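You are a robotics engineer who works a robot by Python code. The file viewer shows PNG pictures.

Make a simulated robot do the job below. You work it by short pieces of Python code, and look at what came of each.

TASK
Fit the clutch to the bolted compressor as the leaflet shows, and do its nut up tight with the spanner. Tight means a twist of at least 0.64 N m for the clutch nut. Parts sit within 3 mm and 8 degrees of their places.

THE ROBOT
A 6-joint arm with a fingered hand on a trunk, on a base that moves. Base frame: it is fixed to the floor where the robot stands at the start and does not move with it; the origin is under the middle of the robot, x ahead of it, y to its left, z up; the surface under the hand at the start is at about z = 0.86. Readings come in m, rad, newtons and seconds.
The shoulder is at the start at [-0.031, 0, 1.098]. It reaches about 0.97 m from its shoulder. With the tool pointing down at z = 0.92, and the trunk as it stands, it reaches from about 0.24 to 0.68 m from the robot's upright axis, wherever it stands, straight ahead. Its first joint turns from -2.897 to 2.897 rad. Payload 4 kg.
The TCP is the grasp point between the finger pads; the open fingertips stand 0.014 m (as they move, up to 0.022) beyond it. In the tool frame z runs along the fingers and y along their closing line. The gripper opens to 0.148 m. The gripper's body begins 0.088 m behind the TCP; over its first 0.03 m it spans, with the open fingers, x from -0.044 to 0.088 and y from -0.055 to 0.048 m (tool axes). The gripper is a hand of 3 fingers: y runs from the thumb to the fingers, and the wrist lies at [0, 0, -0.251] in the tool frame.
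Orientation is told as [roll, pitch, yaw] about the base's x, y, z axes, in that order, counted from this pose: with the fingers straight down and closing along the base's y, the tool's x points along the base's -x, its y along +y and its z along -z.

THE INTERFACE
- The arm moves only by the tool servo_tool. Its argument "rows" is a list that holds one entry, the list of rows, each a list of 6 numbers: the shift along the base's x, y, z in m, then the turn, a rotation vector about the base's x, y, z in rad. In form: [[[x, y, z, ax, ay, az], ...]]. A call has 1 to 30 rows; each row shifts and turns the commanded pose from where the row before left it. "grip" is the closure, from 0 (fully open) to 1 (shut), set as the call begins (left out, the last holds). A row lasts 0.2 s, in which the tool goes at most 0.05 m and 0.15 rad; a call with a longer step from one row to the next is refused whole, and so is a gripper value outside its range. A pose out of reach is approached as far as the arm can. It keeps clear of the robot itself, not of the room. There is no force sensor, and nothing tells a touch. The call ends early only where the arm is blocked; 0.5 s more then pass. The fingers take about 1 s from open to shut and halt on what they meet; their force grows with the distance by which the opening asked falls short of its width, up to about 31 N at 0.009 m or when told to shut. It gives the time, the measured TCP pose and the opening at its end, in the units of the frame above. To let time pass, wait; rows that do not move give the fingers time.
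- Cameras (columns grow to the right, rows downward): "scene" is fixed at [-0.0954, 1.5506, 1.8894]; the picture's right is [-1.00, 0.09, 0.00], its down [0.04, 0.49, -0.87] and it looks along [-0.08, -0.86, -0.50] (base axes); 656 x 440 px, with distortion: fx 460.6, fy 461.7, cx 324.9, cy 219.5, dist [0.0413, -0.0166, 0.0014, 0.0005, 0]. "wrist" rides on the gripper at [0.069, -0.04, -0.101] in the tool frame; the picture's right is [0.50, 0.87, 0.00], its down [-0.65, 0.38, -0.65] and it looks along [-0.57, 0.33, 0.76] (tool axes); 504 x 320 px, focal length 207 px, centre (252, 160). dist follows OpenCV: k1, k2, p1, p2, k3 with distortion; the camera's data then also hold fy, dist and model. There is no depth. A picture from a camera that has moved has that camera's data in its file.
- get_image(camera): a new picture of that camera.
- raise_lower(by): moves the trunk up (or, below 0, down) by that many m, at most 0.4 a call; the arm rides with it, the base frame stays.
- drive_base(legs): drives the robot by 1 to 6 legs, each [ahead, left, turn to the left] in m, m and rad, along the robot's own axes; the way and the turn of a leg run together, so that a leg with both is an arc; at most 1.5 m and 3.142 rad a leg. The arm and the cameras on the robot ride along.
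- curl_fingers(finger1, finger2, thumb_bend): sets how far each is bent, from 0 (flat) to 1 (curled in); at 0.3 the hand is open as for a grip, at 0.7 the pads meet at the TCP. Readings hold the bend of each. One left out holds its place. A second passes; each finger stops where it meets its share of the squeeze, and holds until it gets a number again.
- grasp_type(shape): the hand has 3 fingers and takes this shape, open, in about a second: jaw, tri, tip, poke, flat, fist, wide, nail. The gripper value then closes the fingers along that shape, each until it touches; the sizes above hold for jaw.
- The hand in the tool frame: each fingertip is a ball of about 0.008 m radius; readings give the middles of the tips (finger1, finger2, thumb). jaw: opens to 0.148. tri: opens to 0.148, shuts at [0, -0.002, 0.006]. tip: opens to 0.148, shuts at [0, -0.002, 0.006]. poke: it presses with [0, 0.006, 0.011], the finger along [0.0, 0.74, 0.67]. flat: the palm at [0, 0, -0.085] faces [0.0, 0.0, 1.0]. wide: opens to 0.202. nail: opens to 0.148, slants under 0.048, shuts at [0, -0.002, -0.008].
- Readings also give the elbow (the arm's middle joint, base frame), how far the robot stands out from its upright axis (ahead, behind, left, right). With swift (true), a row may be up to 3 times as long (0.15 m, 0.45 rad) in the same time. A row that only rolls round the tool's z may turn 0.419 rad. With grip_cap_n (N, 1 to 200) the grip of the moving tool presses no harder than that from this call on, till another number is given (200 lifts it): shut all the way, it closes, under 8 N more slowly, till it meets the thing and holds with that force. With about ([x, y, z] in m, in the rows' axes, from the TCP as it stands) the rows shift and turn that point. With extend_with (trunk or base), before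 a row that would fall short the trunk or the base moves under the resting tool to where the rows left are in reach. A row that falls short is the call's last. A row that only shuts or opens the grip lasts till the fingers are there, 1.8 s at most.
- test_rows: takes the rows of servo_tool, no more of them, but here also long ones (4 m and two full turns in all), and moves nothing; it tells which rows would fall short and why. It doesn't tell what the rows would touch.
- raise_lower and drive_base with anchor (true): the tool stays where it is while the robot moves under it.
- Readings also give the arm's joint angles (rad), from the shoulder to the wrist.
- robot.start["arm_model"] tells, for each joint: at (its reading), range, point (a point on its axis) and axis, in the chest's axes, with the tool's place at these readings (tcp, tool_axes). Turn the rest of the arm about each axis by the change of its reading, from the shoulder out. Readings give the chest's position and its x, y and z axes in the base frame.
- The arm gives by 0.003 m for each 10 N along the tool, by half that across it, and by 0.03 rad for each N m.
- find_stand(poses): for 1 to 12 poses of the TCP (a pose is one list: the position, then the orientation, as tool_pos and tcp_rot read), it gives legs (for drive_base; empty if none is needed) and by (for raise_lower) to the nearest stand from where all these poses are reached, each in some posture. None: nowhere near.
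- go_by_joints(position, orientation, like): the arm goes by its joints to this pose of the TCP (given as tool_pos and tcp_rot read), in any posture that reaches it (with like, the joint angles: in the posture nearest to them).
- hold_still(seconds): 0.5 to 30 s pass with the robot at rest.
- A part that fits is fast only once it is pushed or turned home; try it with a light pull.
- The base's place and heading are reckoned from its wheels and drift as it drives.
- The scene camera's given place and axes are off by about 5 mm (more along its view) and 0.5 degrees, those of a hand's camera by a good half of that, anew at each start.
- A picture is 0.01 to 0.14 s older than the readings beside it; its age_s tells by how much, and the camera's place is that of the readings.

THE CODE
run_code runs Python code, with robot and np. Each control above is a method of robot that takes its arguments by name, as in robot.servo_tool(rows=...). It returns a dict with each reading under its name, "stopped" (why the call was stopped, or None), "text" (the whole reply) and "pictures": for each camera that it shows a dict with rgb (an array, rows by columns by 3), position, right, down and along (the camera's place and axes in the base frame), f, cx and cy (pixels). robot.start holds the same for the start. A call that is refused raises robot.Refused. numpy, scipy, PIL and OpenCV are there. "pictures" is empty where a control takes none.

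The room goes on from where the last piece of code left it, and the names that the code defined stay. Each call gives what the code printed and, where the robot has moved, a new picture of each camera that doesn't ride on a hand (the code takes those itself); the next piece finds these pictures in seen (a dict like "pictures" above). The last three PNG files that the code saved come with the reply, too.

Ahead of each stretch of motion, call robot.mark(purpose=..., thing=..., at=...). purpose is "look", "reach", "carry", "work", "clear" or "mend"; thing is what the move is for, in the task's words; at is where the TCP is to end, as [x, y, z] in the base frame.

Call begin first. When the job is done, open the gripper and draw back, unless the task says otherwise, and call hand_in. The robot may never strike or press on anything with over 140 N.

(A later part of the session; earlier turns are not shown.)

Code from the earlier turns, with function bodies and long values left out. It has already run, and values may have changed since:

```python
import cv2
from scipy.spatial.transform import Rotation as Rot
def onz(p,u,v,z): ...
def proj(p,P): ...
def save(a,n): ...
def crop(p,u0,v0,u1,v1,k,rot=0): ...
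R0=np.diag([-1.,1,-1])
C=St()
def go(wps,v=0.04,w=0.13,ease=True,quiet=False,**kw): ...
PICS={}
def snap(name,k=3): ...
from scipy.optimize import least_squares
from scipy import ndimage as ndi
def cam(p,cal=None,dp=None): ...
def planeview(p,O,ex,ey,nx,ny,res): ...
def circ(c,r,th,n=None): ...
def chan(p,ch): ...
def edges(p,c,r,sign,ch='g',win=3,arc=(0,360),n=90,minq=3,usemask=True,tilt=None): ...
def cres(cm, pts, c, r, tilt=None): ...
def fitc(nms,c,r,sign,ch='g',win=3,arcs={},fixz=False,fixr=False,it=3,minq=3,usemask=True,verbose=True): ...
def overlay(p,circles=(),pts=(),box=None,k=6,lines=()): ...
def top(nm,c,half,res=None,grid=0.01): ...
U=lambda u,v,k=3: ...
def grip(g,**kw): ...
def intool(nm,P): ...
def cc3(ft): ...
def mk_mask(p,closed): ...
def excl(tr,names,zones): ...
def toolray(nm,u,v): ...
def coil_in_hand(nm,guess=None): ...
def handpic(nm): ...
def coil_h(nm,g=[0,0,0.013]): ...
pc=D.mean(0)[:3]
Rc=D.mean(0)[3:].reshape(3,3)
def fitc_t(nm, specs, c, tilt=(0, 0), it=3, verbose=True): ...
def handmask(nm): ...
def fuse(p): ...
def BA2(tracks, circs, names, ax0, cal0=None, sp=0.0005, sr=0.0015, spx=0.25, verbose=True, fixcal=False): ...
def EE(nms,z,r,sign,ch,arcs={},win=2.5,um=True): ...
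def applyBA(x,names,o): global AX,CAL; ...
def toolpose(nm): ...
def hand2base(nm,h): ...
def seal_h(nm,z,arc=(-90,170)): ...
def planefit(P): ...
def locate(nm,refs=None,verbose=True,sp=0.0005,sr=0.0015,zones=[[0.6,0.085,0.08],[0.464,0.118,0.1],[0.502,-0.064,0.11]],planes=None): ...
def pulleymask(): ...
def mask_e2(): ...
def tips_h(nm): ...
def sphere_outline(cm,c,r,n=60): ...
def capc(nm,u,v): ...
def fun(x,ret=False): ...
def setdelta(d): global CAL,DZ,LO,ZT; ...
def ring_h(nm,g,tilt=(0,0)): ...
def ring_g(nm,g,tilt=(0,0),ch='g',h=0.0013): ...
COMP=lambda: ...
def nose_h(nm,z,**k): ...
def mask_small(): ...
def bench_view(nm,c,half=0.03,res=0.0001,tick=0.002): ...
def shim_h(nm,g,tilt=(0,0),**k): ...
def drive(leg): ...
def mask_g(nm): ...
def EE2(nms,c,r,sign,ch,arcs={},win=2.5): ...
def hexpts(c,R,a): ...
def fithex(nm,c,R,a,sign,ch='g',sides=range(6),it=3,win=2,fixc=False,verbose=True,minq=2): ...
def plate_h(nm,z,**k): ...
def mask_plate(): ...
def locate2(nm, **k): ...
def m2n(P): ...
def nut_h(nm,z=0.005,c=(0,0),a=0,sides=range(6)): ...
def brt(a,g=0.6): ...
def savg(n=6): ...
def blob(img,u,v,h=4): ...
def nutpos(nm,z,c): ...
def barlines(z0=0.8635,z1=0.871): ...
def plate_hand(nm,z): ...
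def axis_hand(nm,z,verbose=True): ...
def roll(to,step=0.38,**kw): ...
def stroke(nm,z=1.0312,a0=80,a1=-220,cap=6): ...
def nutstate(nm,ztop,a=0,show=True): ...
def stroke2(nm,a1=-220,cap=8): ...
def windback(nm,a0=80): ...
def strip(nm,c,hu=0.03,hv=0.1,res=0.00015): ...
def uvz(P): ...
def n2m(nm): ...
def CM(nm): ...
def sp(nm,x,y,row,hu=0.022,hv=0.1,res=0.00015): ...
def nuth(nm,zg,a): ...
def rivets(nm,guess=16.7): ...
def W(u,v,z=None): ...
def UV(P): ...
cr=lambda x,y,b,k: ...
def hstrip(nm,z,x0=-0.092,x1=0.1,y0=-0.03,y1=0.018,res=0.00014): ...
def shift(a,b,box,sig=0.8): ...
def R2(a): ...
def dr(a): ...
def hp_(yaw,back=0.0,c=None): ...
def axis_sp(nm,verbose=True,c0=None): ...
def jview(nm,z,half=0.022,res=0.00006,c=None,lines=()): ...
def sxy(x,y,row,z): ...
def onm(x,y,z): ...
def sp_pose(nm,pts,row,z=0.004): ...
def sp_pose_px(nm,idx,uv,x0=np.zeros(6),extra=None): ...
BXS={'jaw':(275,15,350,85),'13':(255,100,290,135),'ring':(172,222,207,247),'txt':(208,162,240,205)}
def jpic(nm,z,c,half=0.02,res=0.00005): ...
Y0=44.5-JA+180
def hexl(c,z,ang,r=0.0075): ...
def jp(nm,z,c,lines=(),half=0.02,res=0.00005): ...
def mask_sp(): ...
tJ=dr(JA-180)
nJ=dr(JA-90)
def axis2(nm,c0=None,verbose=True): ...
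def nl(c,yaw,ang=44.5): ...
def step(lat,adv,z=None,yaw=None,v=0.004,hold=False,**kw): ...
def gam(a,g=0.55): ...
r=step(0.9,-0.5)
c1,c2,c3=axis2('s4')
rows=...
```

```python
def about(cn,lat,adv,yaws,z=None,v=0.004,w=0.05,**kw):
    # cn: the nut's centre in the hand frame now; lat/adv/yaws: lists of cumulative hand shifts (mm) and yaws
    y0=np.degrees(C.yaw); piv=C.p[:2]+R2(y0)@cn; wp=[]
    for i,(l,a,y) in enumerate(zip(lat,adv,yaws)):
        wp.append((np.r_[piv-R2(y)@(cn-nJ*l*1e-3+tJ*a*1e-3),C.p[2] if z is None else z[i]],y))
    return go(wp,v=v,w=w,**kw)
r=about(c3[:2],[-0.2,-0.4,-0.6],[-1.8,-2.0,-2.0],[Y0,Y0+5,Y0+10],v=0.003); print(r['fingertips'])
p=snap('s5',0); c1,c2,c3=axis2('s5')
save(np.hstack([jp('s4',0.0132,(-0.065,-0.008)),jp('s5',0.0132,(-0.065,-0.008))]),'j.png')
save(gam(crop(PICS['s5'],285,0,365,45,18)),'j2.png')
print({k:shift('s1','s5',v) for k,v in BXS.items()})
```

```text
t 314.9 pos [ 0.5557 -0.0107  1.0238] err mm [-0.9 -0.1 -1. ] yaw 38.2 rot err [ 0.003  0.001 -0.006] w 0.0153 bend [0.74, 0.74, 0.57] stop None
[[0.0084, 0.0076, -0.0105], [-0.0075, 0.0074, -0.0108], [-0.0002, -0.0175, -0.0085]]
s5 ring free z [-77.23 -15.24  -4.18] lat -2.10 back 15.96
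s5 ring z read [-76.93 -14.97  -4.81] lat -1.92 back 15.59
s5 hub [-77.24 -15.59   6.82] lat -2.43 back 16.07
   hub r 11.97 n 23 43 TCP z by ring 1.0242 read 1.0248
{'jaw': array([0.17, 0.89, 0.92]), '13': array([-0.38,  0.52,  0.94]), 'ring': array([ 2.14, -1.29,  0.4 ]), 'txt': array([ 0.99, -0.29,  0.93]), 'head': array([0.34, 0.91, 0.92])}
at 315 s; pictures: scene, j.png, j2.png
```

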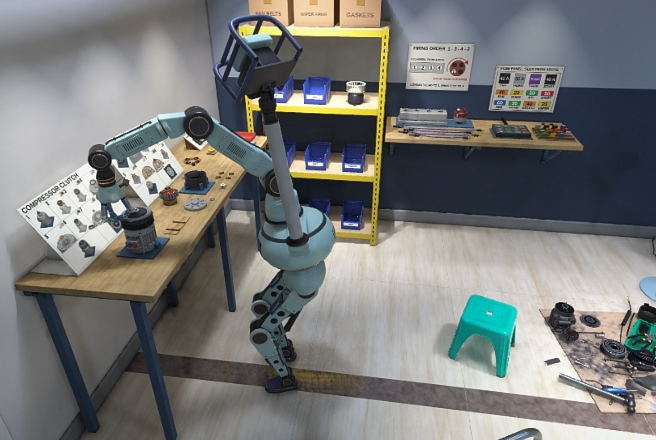

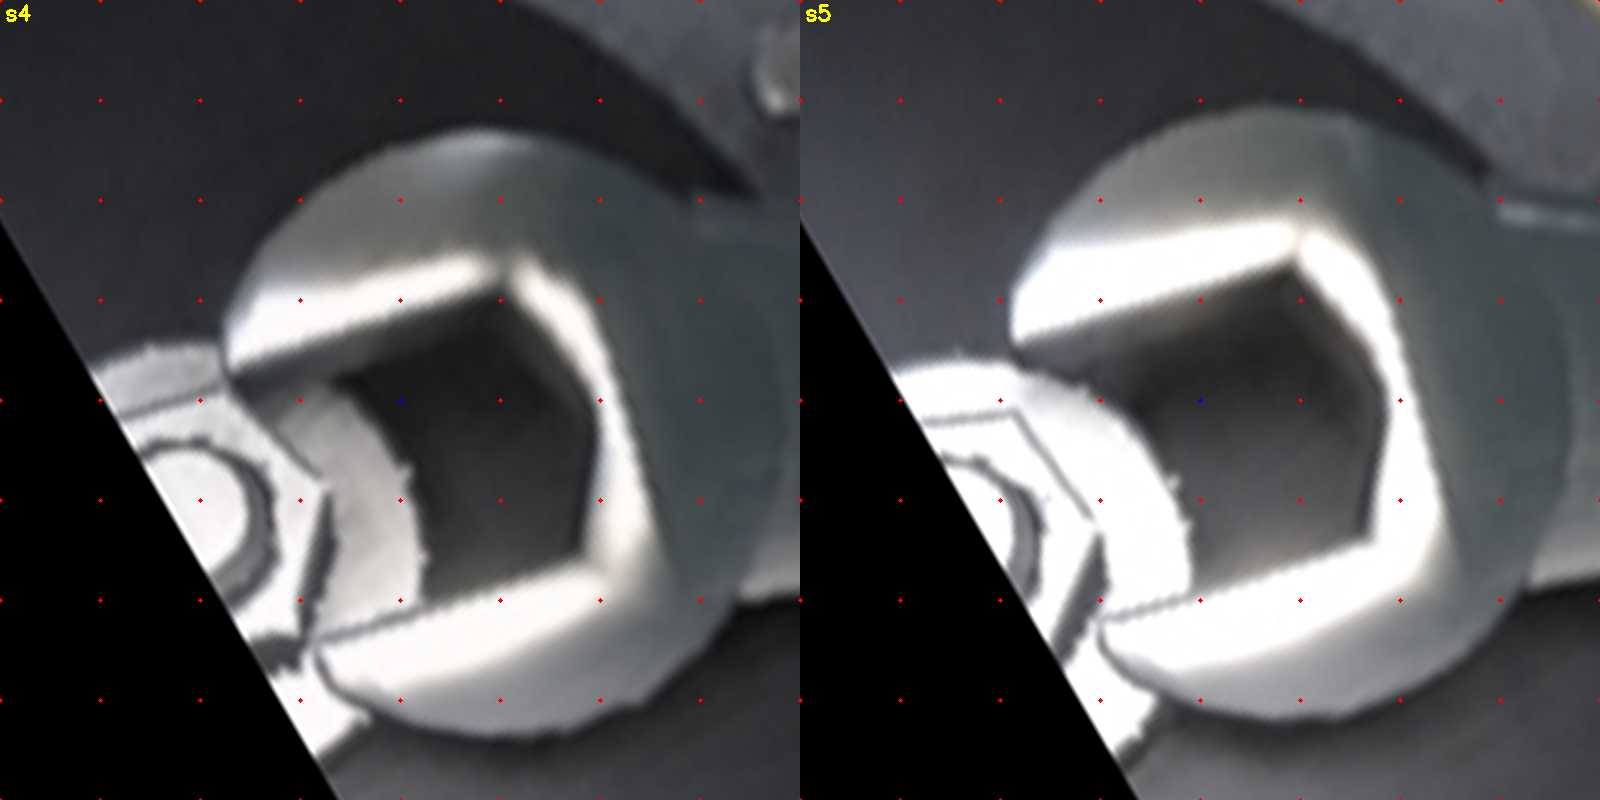

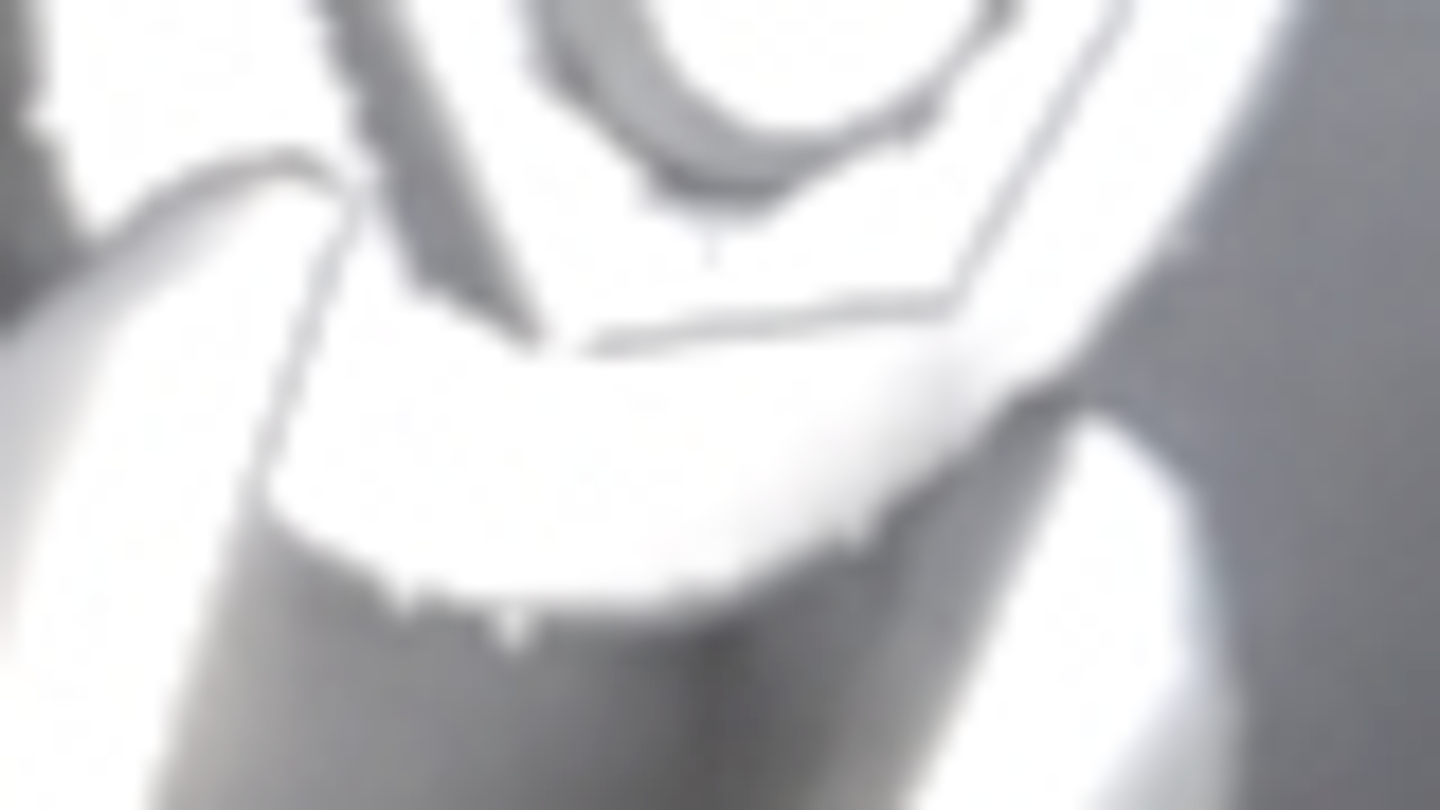

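```python
y=Y0+10
r=about(c3[:2],[-1.4,-1.9],[0.5,2.0],[y,y],v=0.002); print(r['fingertips'])
p=snap('s6',0); c1,c2,c3=axis2('s6')
FH=np.array([-0.0746,-0.00565]); NH=np.array([-0.07025,-0.01885])
def rel(c,dj=np.zeros(2)): print('F (t,n)',np.round([(FH+dj-c[:2])@tJ*1e3,(FH+dj-c[:2])@nJ*1e3],2),'N',np.round([(NH+dj-c[:2])@tJ*1e3,(NH+dj-c[:2])@nJ*1e3],2))
rel(c3)
save(np.hstack([jp('s5',0.0132,(-0.065,-0.008)),jp('s6',0.0132,(-0.065,-0.008))]),'j.png')
save(gam(crop(PICS['s6'],285,0,365,45,18),1.0),'j2.png')
print({k:shift('s5','s6',v) for k,v in BXS.items()})
```

```text
t 315.7 pos [ 0.5553 -0.0137  1.0246] err mm [-1.7 -0.4 -0.2] yaw 38.2 rot err [ 0.003  0.001 -0.006] w 0.0153 bend [0.74, 0.74, 0.57] stop None
[[0.0084, 0.0076, -0.0105], [-0.0075, 0.0074, -0.0108], [-0.0002, -0.0175, -0.0085]]
s6 ring free z [-75.84 -12.87  -4.43] lat -0.21 back 13.96
s6 ring z read [-75.51 -12.58  -5.08] lat -0.02 back 13.56
s6 hub [-75.85 -13.16   6.57] lat -0.49 back 14.05
   hub r 11.93 n 24 45 TCP z by ring 1.0244 read 1.0251
F (t,n) [3.31 6.86] N [ 3.78 -7.03]
{'jaw': array([-0.19,  0.74,  0.9 ]), '13': array([-0.08,  0.01,  1.  ]), 'ring': array([0.38, 0.31, 0.99]), 'txt': array([ 0.05, -0.03,  1.  ]), 'head': array([-0.03, -0.17,  1.  ])}
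at 316 s; pictures: scene, j.png, j2.png
```

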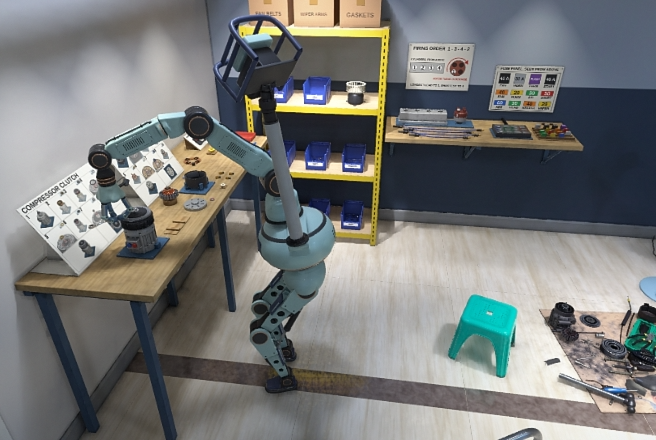

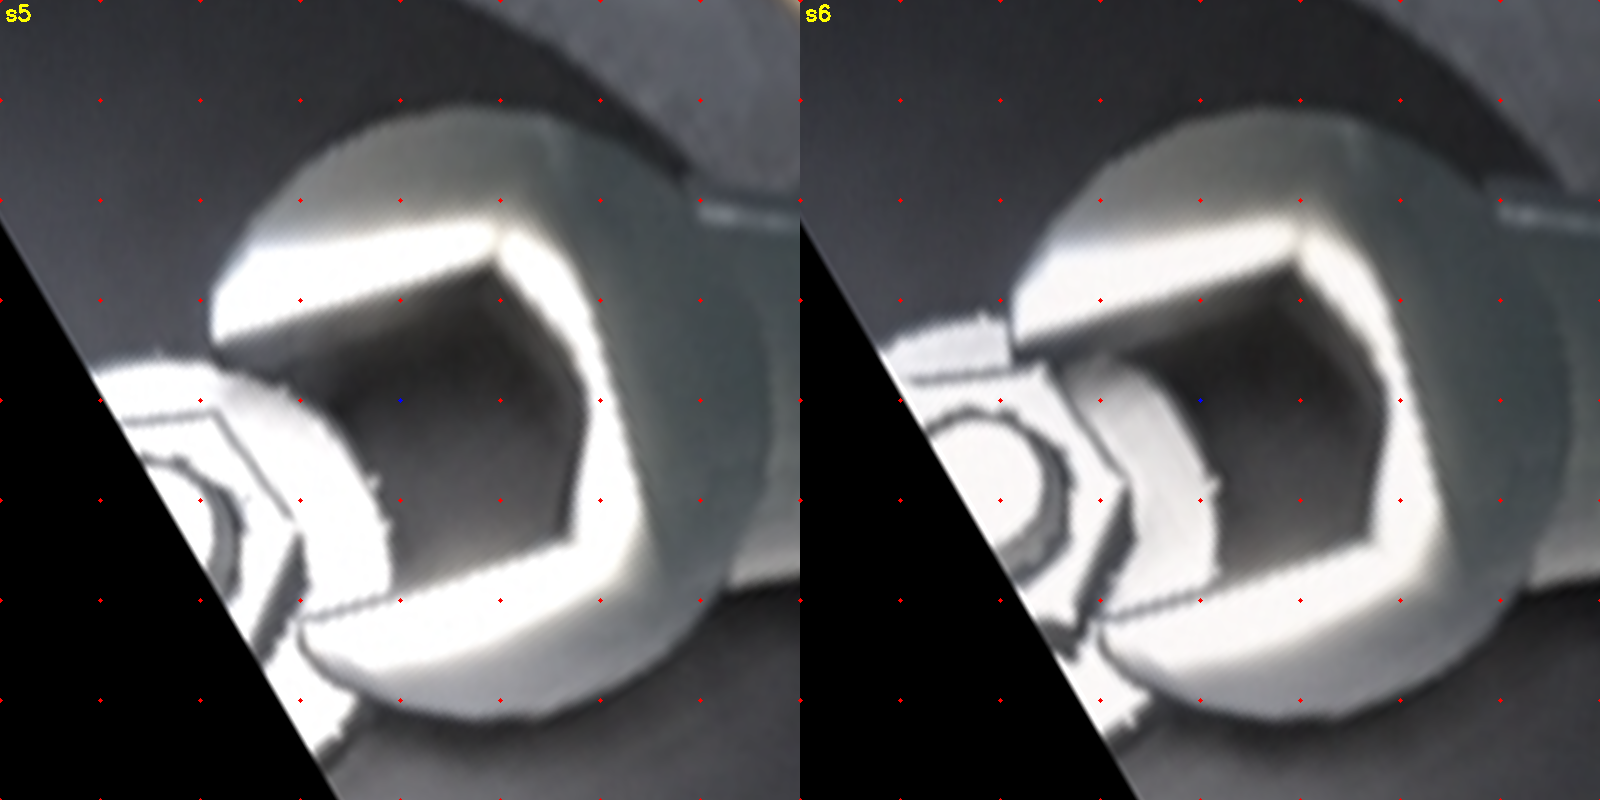

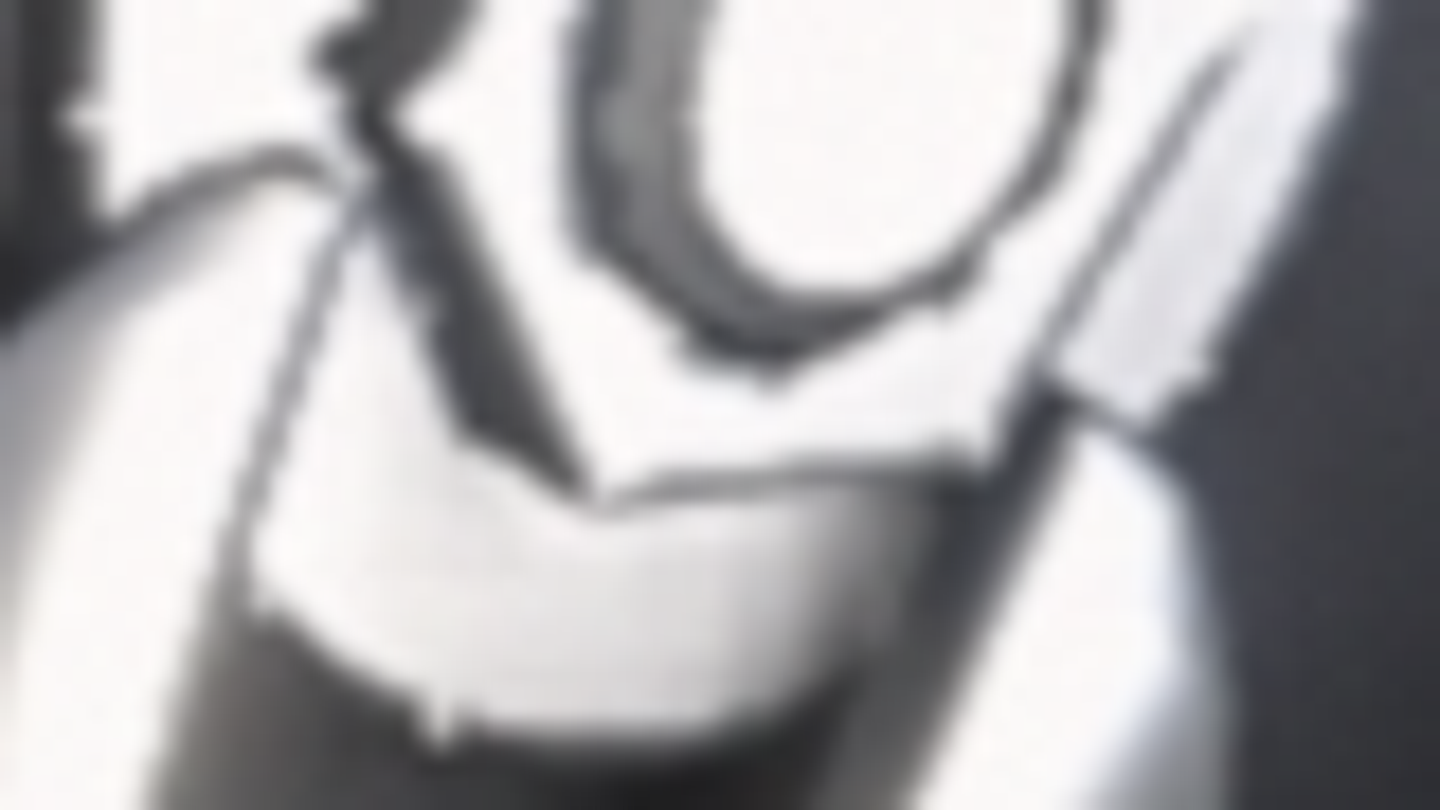

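```python
piv=FH-nJ*(-0.001)+np.zeros(2)   # the tip's contact point in the hand frame, once the grip has yielded 1 mm
y0=np.degrees(C.yaw); q0=C.p[:2]+R2(y0)@(nJ*-0.0019); P0=q0+R2(y0)@piv
wp=[(np.r_[q0,C.p[2]],y0)]
for yy,a in((y0-3,0.0),(y0-6,0.3),(Y0+1,0.8)): wp.append((np.r_[P0-R2(yy)@(piv+tJ*a*1e-3),C.p[2]],yy))
r=go(wp,v=0.0025,w=0.04); print(r['fingertips'])
p=snap('s7',0); c1,c2,c3=axis2('s7'); rel(c3)
save(np.hstack([jp('s6',0.0132,(-0.065,-0.008)),jp('s7',0.0132,(-0.065,-0.008))]),'j.png')
save(gam(crop(PICS['s7'],285,0,365,45,18),1.0),'j2.png')
print({k:shift('s1','s7',v) for k,v in BXS.items()})
```

```text
t 317.4 pos [ 0.5646 -0.0251  1.0247] err mm [-0.5 -0.8 -0.1] yaw 29.2 rot err [0.002 0.005 0.003] w 0.015 bend [0.74, 0.74, 0.58] stop None
[[0.0081, 0.0082, -0.0114], [-0.0075, 0.0074, -0.0108], [-0.0002, -0.0175, -0.0085]]
s7 ring free z [-75.43  -9.65  -5.09] lat 2.76 back 12.66
s7 ring z read [-75.27  -9.5   -5.4 ] lat 2.86 back 12.47
s7 hub [-75.53  -9.98   5.91] lat 2.48 back 12.85
   hub r 11.93 n 25 41 TCP z by ring 1.0251 read 1.0254
F (t,n) [2.11 3.9 ] N [ 2.58 -9.99]
{'jaw': array([3.22, 7.77, 0.91]), '13': array([2.05, 2.1 , 0.94]), 'ring': array([-4.05, -0.77,  0.99]), 'txt': array([-1.52,  0.01,  0.97]), 'head': array([2.95, 6.51, 0.96])}
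at 317 s; pictures: scene, j.png, j2.png
```

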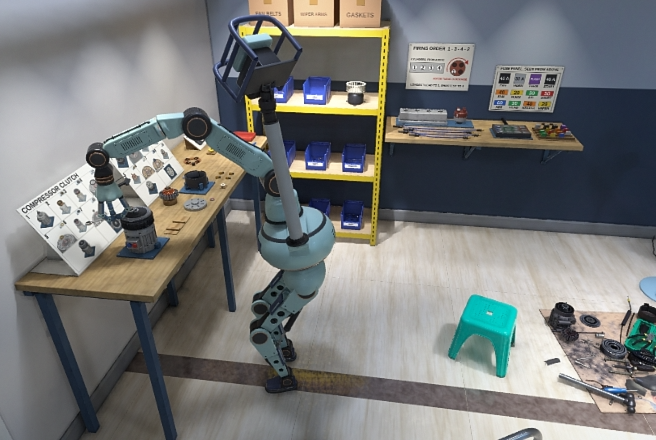

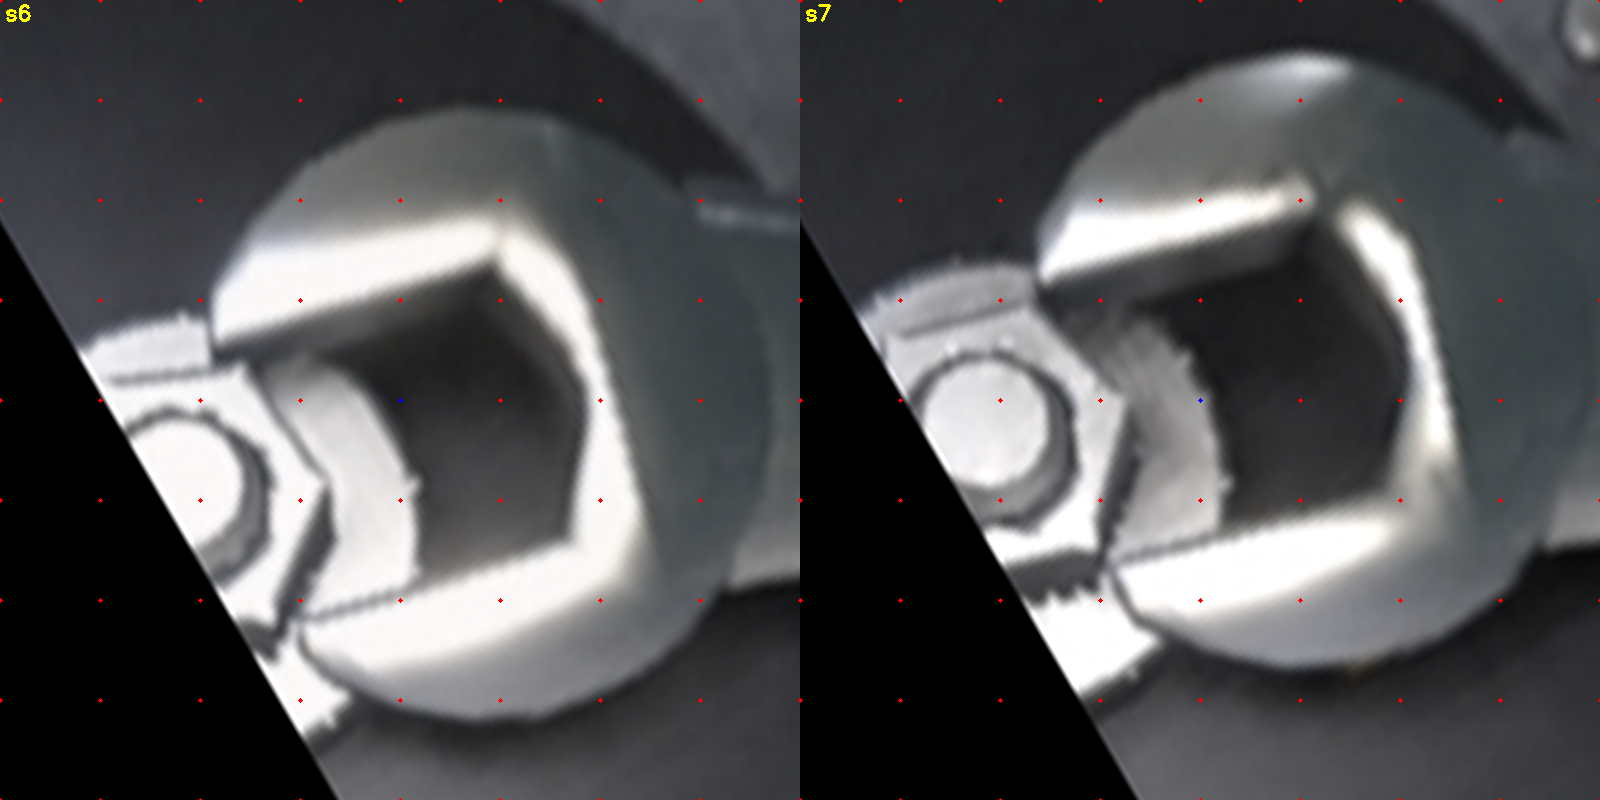

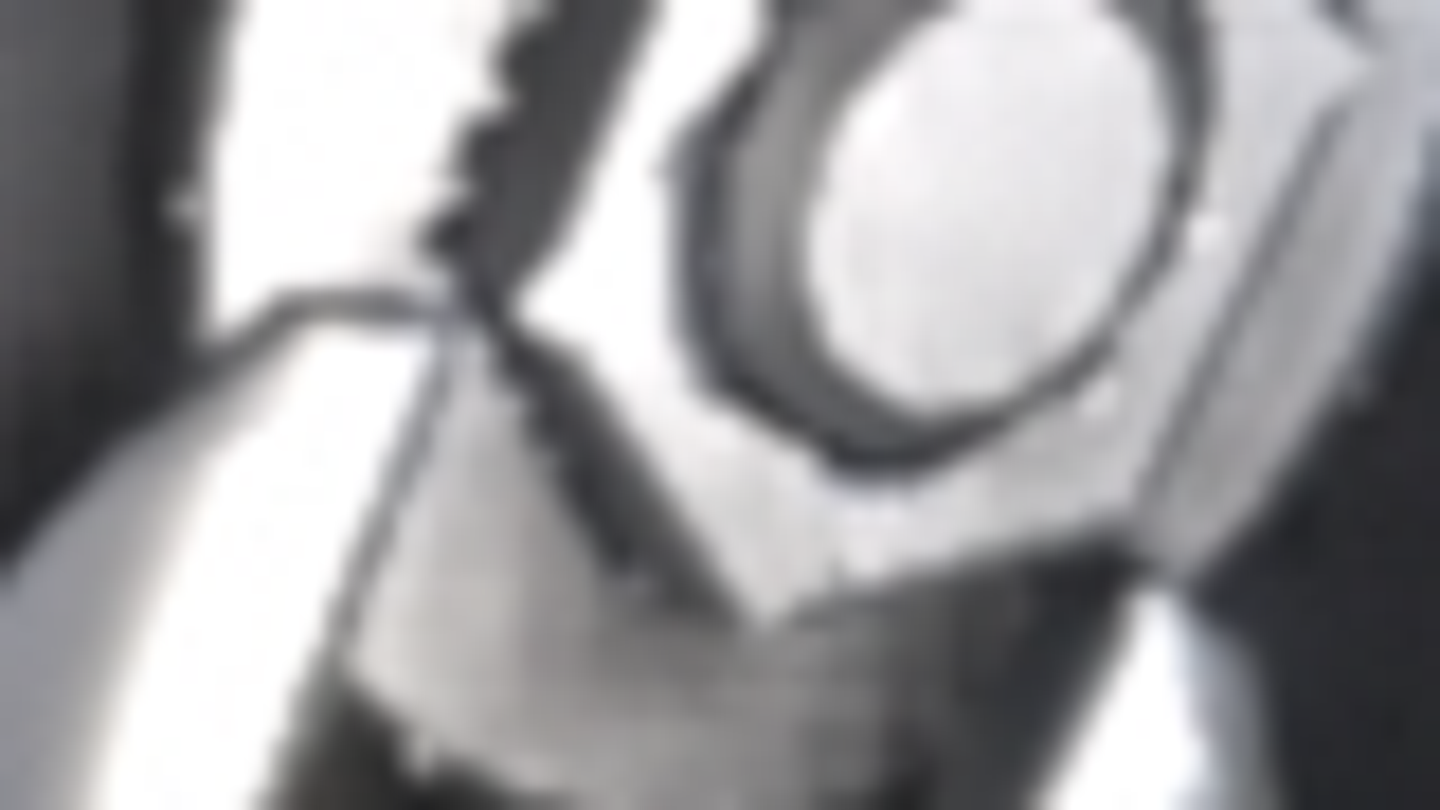

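```python
def ortho(nm,x0,x1,y0,y1,z,res=0.0001):
    h=handpic(nm); xs=np.arange(x0,x1,res); ys=np.arange(y1,y0,-res); X,Y=np.meshgrid(xs,ys)
    uv=proj(cam(PICS[h]),np.c_[X.ravel(),Y.ravel(),np.full(X.size,z)]).astype(np.float32).reshape(*X.shape,2)
    return cv2.remap(PICS[nm]['rgb'],uv[...,0],uv[...,1],cv2.INTER_CUBIC)
def hp_img(nm):
    g=np.log(chan(PICS[nm],'g')+5); return ndi.gaussian_filter(g,0.5)-ndi.gaussian_filter(g,2.5)
def platepts(ref,z,boxes):
    P=[]
    for x0,x1,y0,y1 in boxes:
        X,Y=np.meshgrid(np.arange(x0,x1,0.0003),np.arange(y0,y1,0.0003)); P.append(np.c_[X.ravel(),Y.ravel(),np.full(X.size,z)])
    return P
hp0=cam(PICS[handpic('r3')])
PT=platepts('r3',0.0103,[(-0.037,-0.025,-0.0102,-0.0015),(0.008,0.043,-0.0088,-0.0020)])
def samp(I,P): uv=proj(hp0,P); return ndi.map_coordinates(I,[uv[:,1],uv[:,0]],order=3,mode='nearest')
I0=hp_img('r3'); REFV=[samp(I0,P) for P in PT]; cen=np.array([0,-0.0055,0.008])
def tfm(x,P): return Rot.from_rotvec(x[3:]).apply(P-cen)+cen+x[:3]
def textpose(nm,x0=np.zeros(6),verbose=True):
    I=hp_img(nm); nz=lambda v:(v-v.mean())/v.std()
    s=least_squares(lambda x:np.concatenate([nz(samp(I,tfm(x,P)))-nz(v) for P,v in zip(PT,REFV)]),x0,x_scale=[.001]*3+[.02]*3,diff_step=None)
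    if verbose: print(nm,'shift',np.round(s.x[:3]*1e3,2),'roll,pitch,yaw',np.round(np.degrees(s.x[3:]),1),'rms %.2f'%s.fun.std())
    return s.x
TP={}
for n,x0 in(('r4',[0,0,0,0,0,0]),('r6',[0,0,0,0,0.015,0]),('s0',[0,0,0,0.05,0.03,0]),('s1',[0,0,0,0.05,0.03,0]),('s2',[0.0005,0,0,0.05,0.03,0]),('s4',[0.0005,0,0,0.05,0.03,0.02]),('s5',[0,0,0,0.05,0.03,0]),('s6',[0,0,0,0.05,0.03,0]),('s7',[0.0015,0,0,0.05,0.03,-0.045])): TP[n]=textpose(n,np.array(x0,float))
save(np.vstack([np.hstack([ortho(n,-0.005,0.11,-0.018,0.01,0.0105,0.00015) for n in ns]) for ns in(('r3','r4'),('r6','s1'),('s6','s7'))]),'hs.png')
```

```text
r4 shift [ 0.12  0.37 -0.57] roll,pitch,yaw [ 2.5 -0.8  0. ] rms 0.22
r6 shift [ 0.15  0.39 -0.68] roll,pitch,yaw [3.  0.3 0.2] rms 0.26
s0 shift [ 0.22  0.39 -0.68] roll,pitch,yaw [4.2 1.2 0.4] rms 0.32
s1 shift [ 0.19  0.38 -0.63] roll,pitch,yaw [4.3 1.2 0.4] rms 0.31
s2 shift [ 0.62  0.36 -0.31] roll,pitch,yaw [4.4 1.7 0.5] rms 0.30
s4 shift [ 0.62  0.28 -0.17] roll,pitch,yaw [3.5 1.6 1.5] rms 0.30
s5 shift [ 0.22  0.39 -0.52] roll,pitch,yaw [4.5 2.1 0.6] rms 0.36
s6 shift [ 0.21  0.38 -0.48] roll,pitch,yaw [4.7 1.9 0.6] rms 0.34
s7 shift [ 1.81  0.79 -1.02] roll,pitch,yaw [ 5.8  1.2 -2. ] rms 0.31
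at 317 s; pictures: hs.png
```

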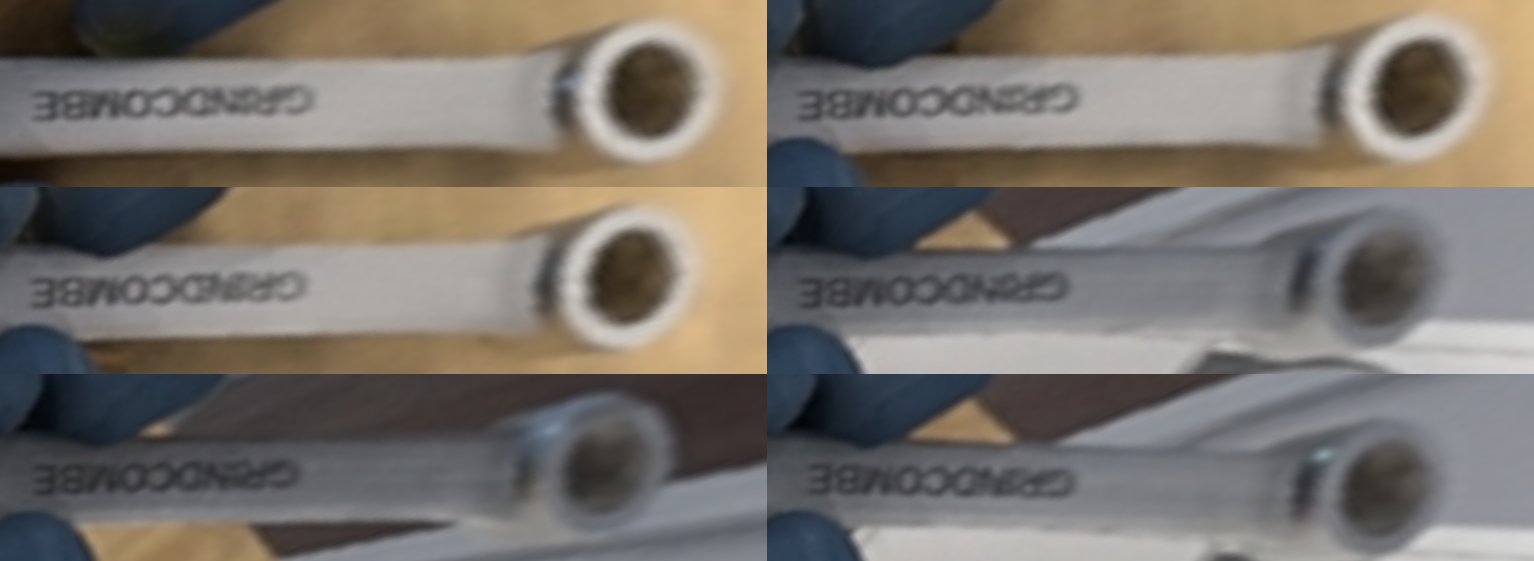

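```python
for n in ['s0','s1','s5','s6','s7']:
    c1,c2,c3=axis2(n,verbose=False); p=PICS[n]; y=np.degrees(p['cmd'][1])
    print(n,np.round(p['cmd'][0][:2]+R2(y)@c3[:2],4),'z err %.1f'%((1.020-c1[2]-p['cmd'][0][2])*1e3))
# add the ring and the jaw to the pose fit: edges of the ring's hole, and the head's outline
save(np.hstack([ortho(n,-0.08,-0.04,-0.028,0.012,0.0112,0.0001) for n in('r3','r4','r6','s1')]),'j.png')
```

```text
s0 [ 0.5049 -0.0706] z err 0.3
s1 [ 0.5044 -0.0702] z err 0.0
s5 [ 0.5055 -0.0706] z err -0.6
s6 [ 0.5055 -0.0706] z err -0.4
s7 [ 0.504  -0.0699] z err 0.3
at 317 s; pictures: j.png
```

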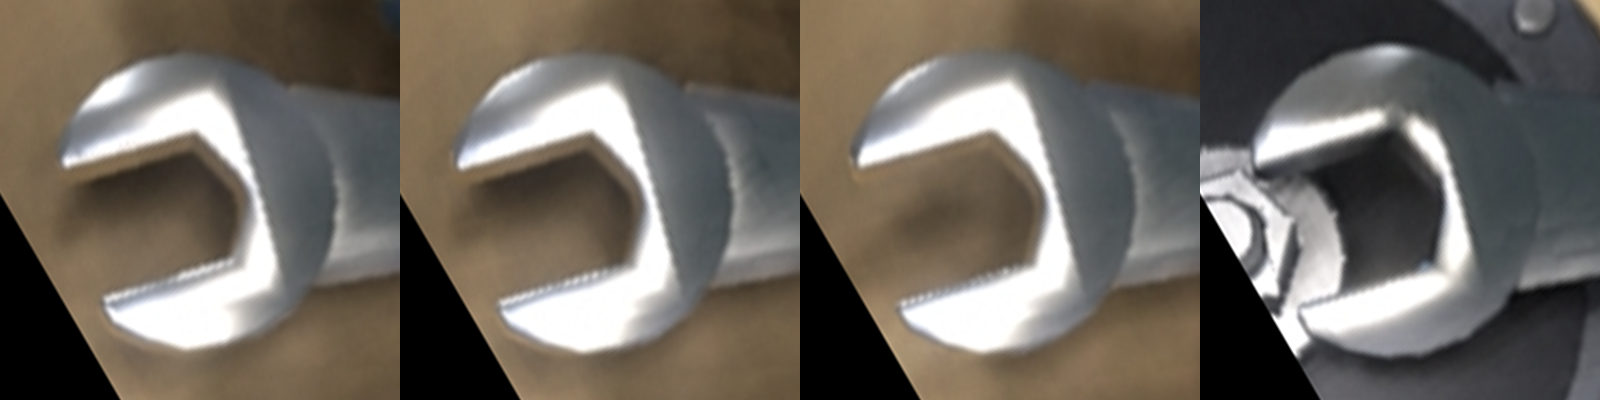

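```python
AXE=np.array([0.5044,-0.0702]); MH=np.array([-0.0727,-0.0118,0.0088]); TH=np.radians([-5.2,-1.5,0])
def pose_m(t,n,zm,yaw,th=None,ax=None):
    th=TH if th is None else th; ax=AXE if ax is None else ax
    Rz=Rot.from_euler('z',yaw,degrees=True); PM=np.r_[ax+R2(yaw)@(tJ*t+nJ*n)*1e-3,zm]
    return (PM-(Rz*Rot.from_rotvec(th)).apply(MH),yaw,Rz.apply(th))
def lev(nm):
    # the picture in the level frame (origin TCP, x/y turned with the commanded yaw, z up)
    p=PICS[nm]; Rz=Rot.from_rotvec([0,0,p['cmd'][1]]); L=(Rz.inv()*Rot.from_rotvec(p['cmd'][2])*Rz).as_matrix()
    q=dict(p); q['position']=L@(R0@pc); q['right'],q['down'],q['along']=(Rc@R0)@L.T; q['dp']=np.zeros(6); q['rd']={'tool_pos':[0,0,0],'tcp_rot':[0,0,0]}; q['mask']=mask_sp()
    PICS['L'+nm]=q; return 'L'+nm,L
def axis3(nm,verbose=True):
    p=PICS[nm]; h,L=lev(nm); y=np.degrees(p['cmd'][1]); c=np.r_[R2(-y)@(AXE-p['cmd'][0][:2]),1.020-p['cmd'][0][2]]
    c1,_,E1=fitc([h],c,0.0414,1,fixr=True,arcs={h:(-130,150)},usemask=True,verbose=False,win=5)
    c1,_,E1=fitc([h],c1,0.0414,1,fixr=True,arcs={h:(-130,150)},usemask=True,verbose=False,win=3)
    M=L@MH
    if verbose: print(nm,'axis',np.round(c1*1e3,2),'n',len(E1[h]),'M rel (t,n)',np.round([(M[:2]-c1[:2])@tJ*1e3,(M[:2]-c1[:2])@nJ*1e3],2),'mid z %.4f'%(1.020-c1[2]+M[2]),'AXeff',np.round(p['cmd'][0][:2]+R2(y)@c1[:2],4))
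    return c1
def lview(nm,z,c,half=0.02,res=0.00005,lines=()):
    h,L=lev(nm); xs=np.arange(-half,half,res); X,Y=np.meshgrid(xs,-xs)
    uv=proj(cam(PICS[h]),np.c_[c[0]+X.ravel(),c[1]+Y.ravel(),np.full(X.size,z)]).astype(np.float32).reshape(*X.shape,2); o=np.ascontiguousarray(cv2.remap(PICS[nm]['rgb'],uv[...,0],uv[...,1],cv2.INTER_CUBIC))
    for i,Ln in enumerate(lines):
        Q=np.array([onz(cam(PICS[h]),*q,z) for q in proj(cam(PICS[h]),Ln)])
        cv2.polylines(o,[np.round(np.c_[(Q[:,0]-c[0]+half)/res,(half-(Q[:,1]-c[1]))/res]).astype(np.int32)],False,[(255,0,0),(0,255,0)][i%2],1)
    for i in range(-4,5):
        for j in range(-4,5): cv2.circle(o,(int(round((i*.005+half)/res)),int(round((half-j*.005)/res))),2,(255,0,0) if (i or j) else (0,0,255),-1)
    cv2.putText(o,nm,(5,20),0,0.7,(255,255,0),2); return o
axis3('s1');axis3('s2');axis3('s7')
print(pose_m(2.0,-2.0,1.0336,Y0+1,th=np.zeros(3)),C.p)
wp=[pose_m(3.4,0,1.0338,Y0+0.5,th=TH*0.2),pose_m(3.2,0,1.0343,Y0)]
print(wp)
r=go(wp,v=0.0025,w=0.03); print(r['fingertips'])
p=snap('s8',3); c=axis3('s8'); TP['s8']=textpose('s8',TP['s2'])
save(np.hstack([lview('s7',0.0127,(-0.065,-0.008)),lview('s8',c[2]+0.0178,(-0.065,-0.008))]),'j.png')
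```

```text
s1 axis [-77.67 -12.27  -4.83] n 42 M rel (t,n) [ 4.9  -0.95] mid z 1.0336 AXeff [ 0.5042 -0.0699]
s2 axis [-75.98 -12.83  -4.34] n 44 M rel (t,n) [3.44 0.07] mid z 1.0331 AXeff [ 0.5047 -0.0699]
s7 axis [-75.42  -9.65  -5.09] n 41 M rel (t,n) [ 2.01 -2.83] mid z 1.0339 AXeff [ 0.504  -0.0696]
(array([ 0.5649, -0.0244,  1.0248]), 29.19999999999999, array([0., 0., 0.])) [ 0.5651 -0.0243  1.0248]
[(array([ 0.565 , -0.0227,  1.0252]), 28.69999999999999, array([-0.0134, -0.0133,  0.    ])), (array([ 0.5657, -0.0238,  1.0264]), 28.19999999999999, array([-0.0676, -0.066 ,  0.    ]))]
t 318.6 pos [ 0.5666 -0.0252  1.0265] err mm [ 0.9 -1.4  0.1] yaw 28.2 rot err [0.001 0.005 0.002] w 0.015 bend [0.74, 0.75, 0.57] stop None
[[0.0074, 0.0075, -0.0112], [-0.0071, 0.0073, -0.0113], [-0.0002, -0.0175, -0.0085]]
s8 axis [-75.24 -11.66  -5.87] n 42 M rel (t,n) [ 2.4  -0.06] mid z 1.0338 AXeff [ 0.5049 -0.0696]
s8 shift [ 0.79  0.54 -0.82] roll,pitch,yaw [4.5 2.2 0.3] rms 0.35
at 319 s; pictures: scene, s8.png, j.png
```

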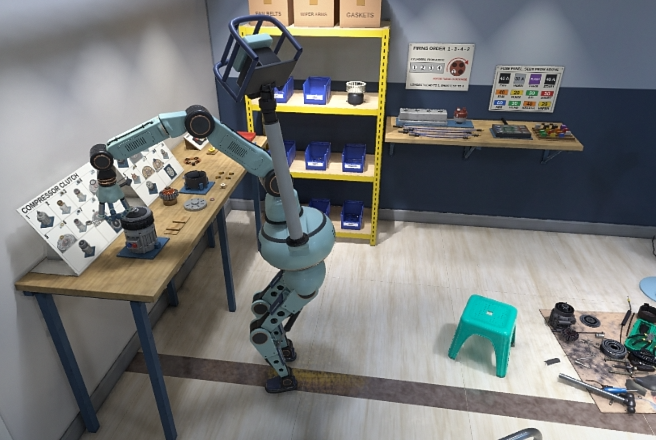

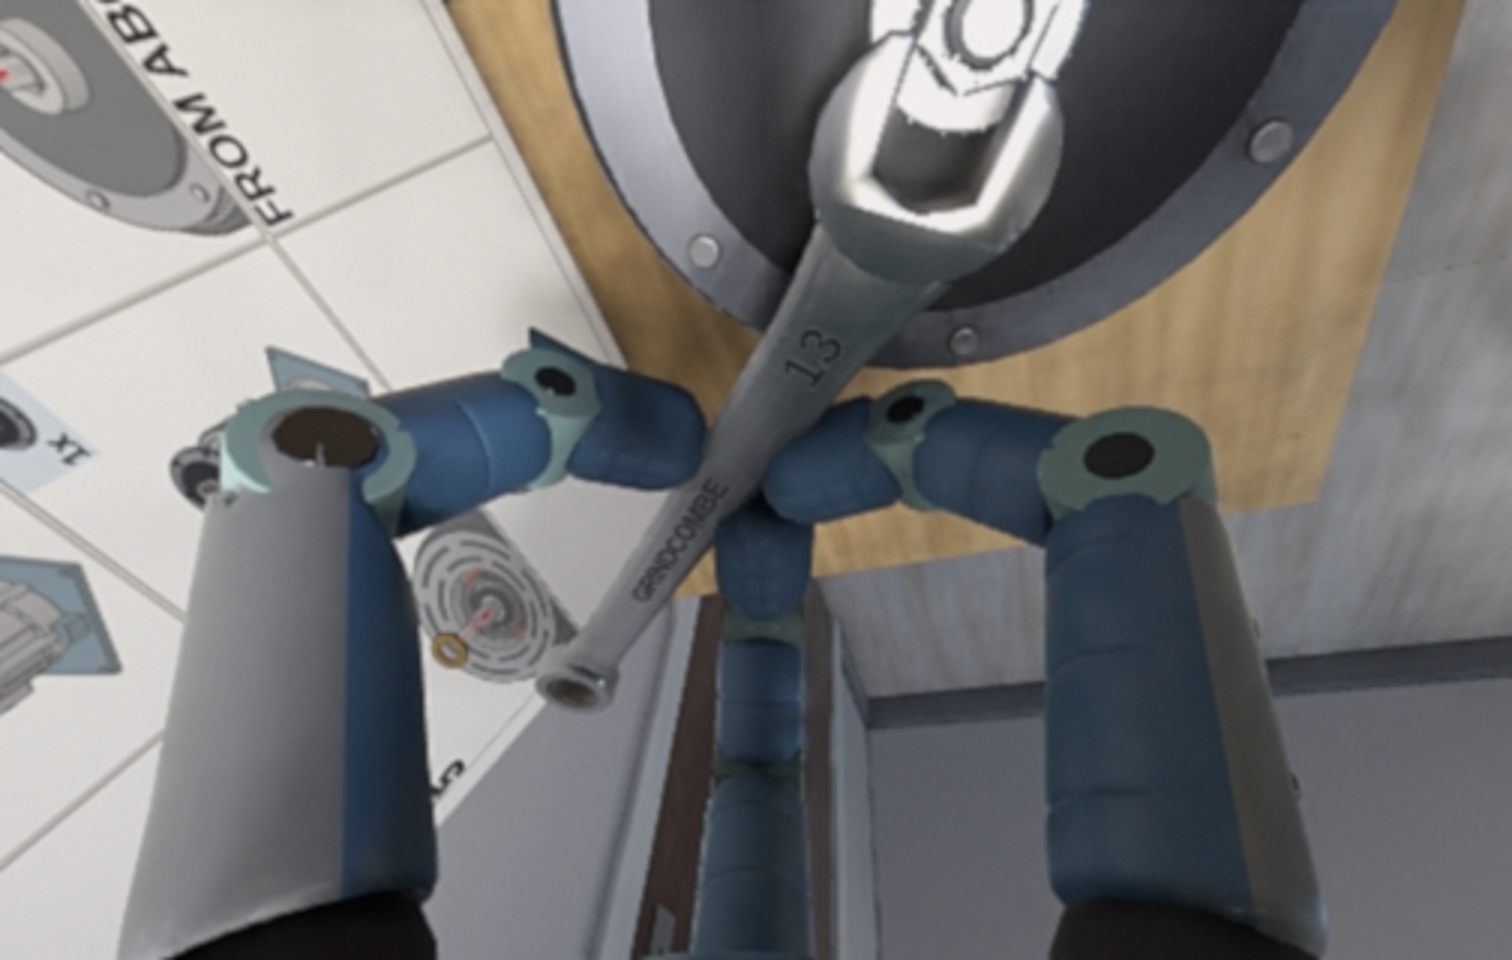

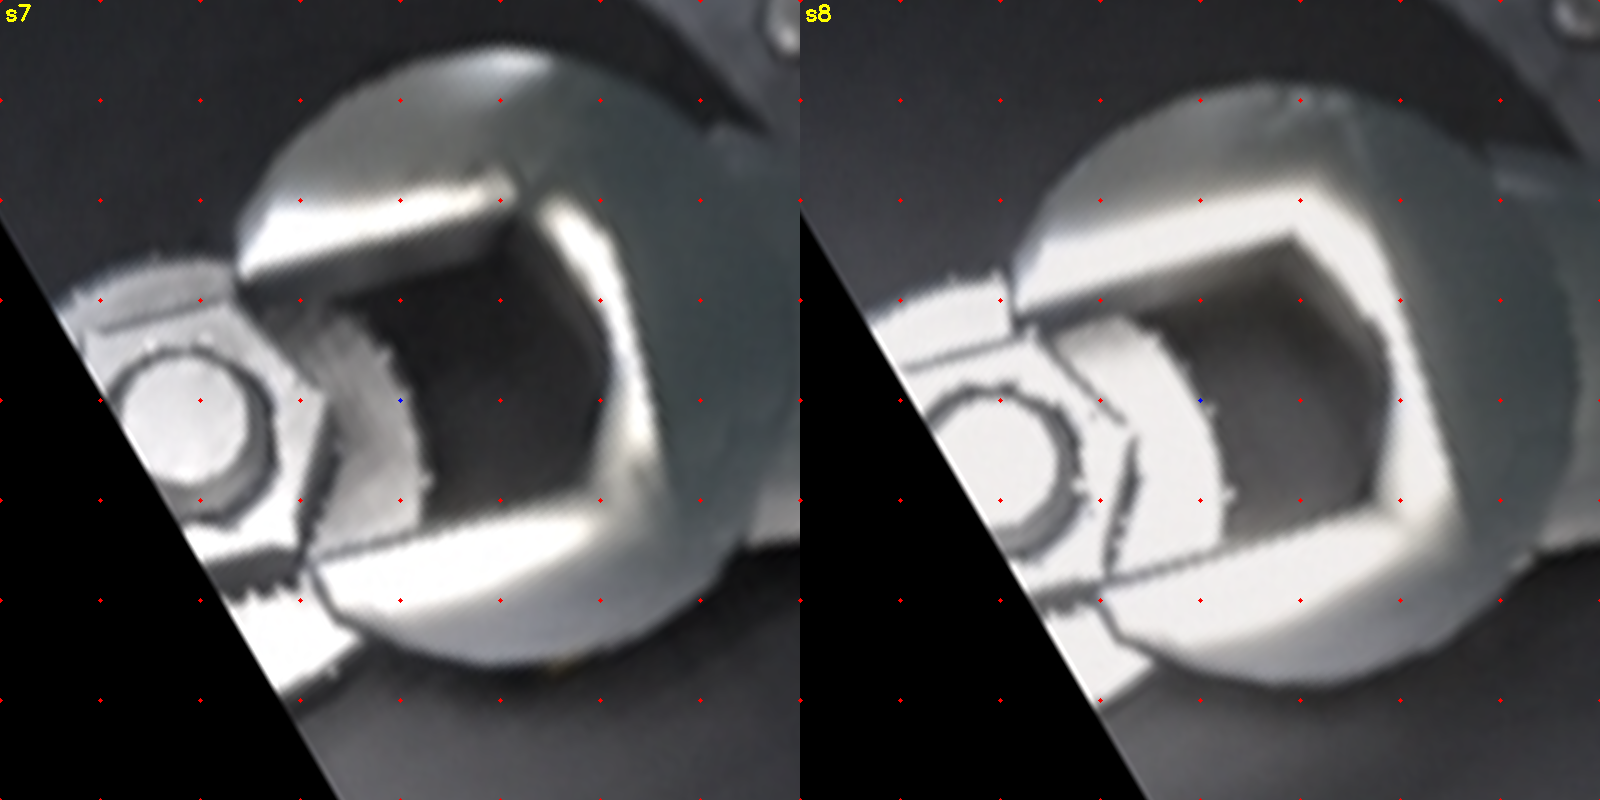

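```python
r=go([pose_m(0.7,-0.3,1.0343,Y0)],v=0.002); print(r['fingertips'])
p=snap('s9',0); c=axis3('s9'); TP['s9']=textpose('s9',TP['s8'])
save(np.hstack([lview('s8',0.0119,(-0.065,-0.008)),lview('s9',c[2]+0.0178,(-0.065,-0.008))]),'j.png')
```

```text
t 319.3 pos [ 0.564  -0.0266  1.0267] err mm [-0.2 -0.9  0.3] yaw 28.2 rot err [0.002 0.004 0.002] w 0.0149 bend [0.74, 0.75, 0.57] stop None
[[0.0074, 0.0075, -0.0112], [-0.0071, 0.0073, -0.0113], [-0.0002, -0.0175, -0.0085]]
s9 axis [-72.87 -11.03  -6.02] n 40 M rel (t,n) [-0.05  0.  ] mid z 1.0340 AXeff [ 0.5051 -0.0699]
s9 shift [ 0.89  0.6  -0.95] roll,pitch,yaw [4.7 2.4 0.3] rms 0.37
at 319 s; pictures: scene, j.png
```

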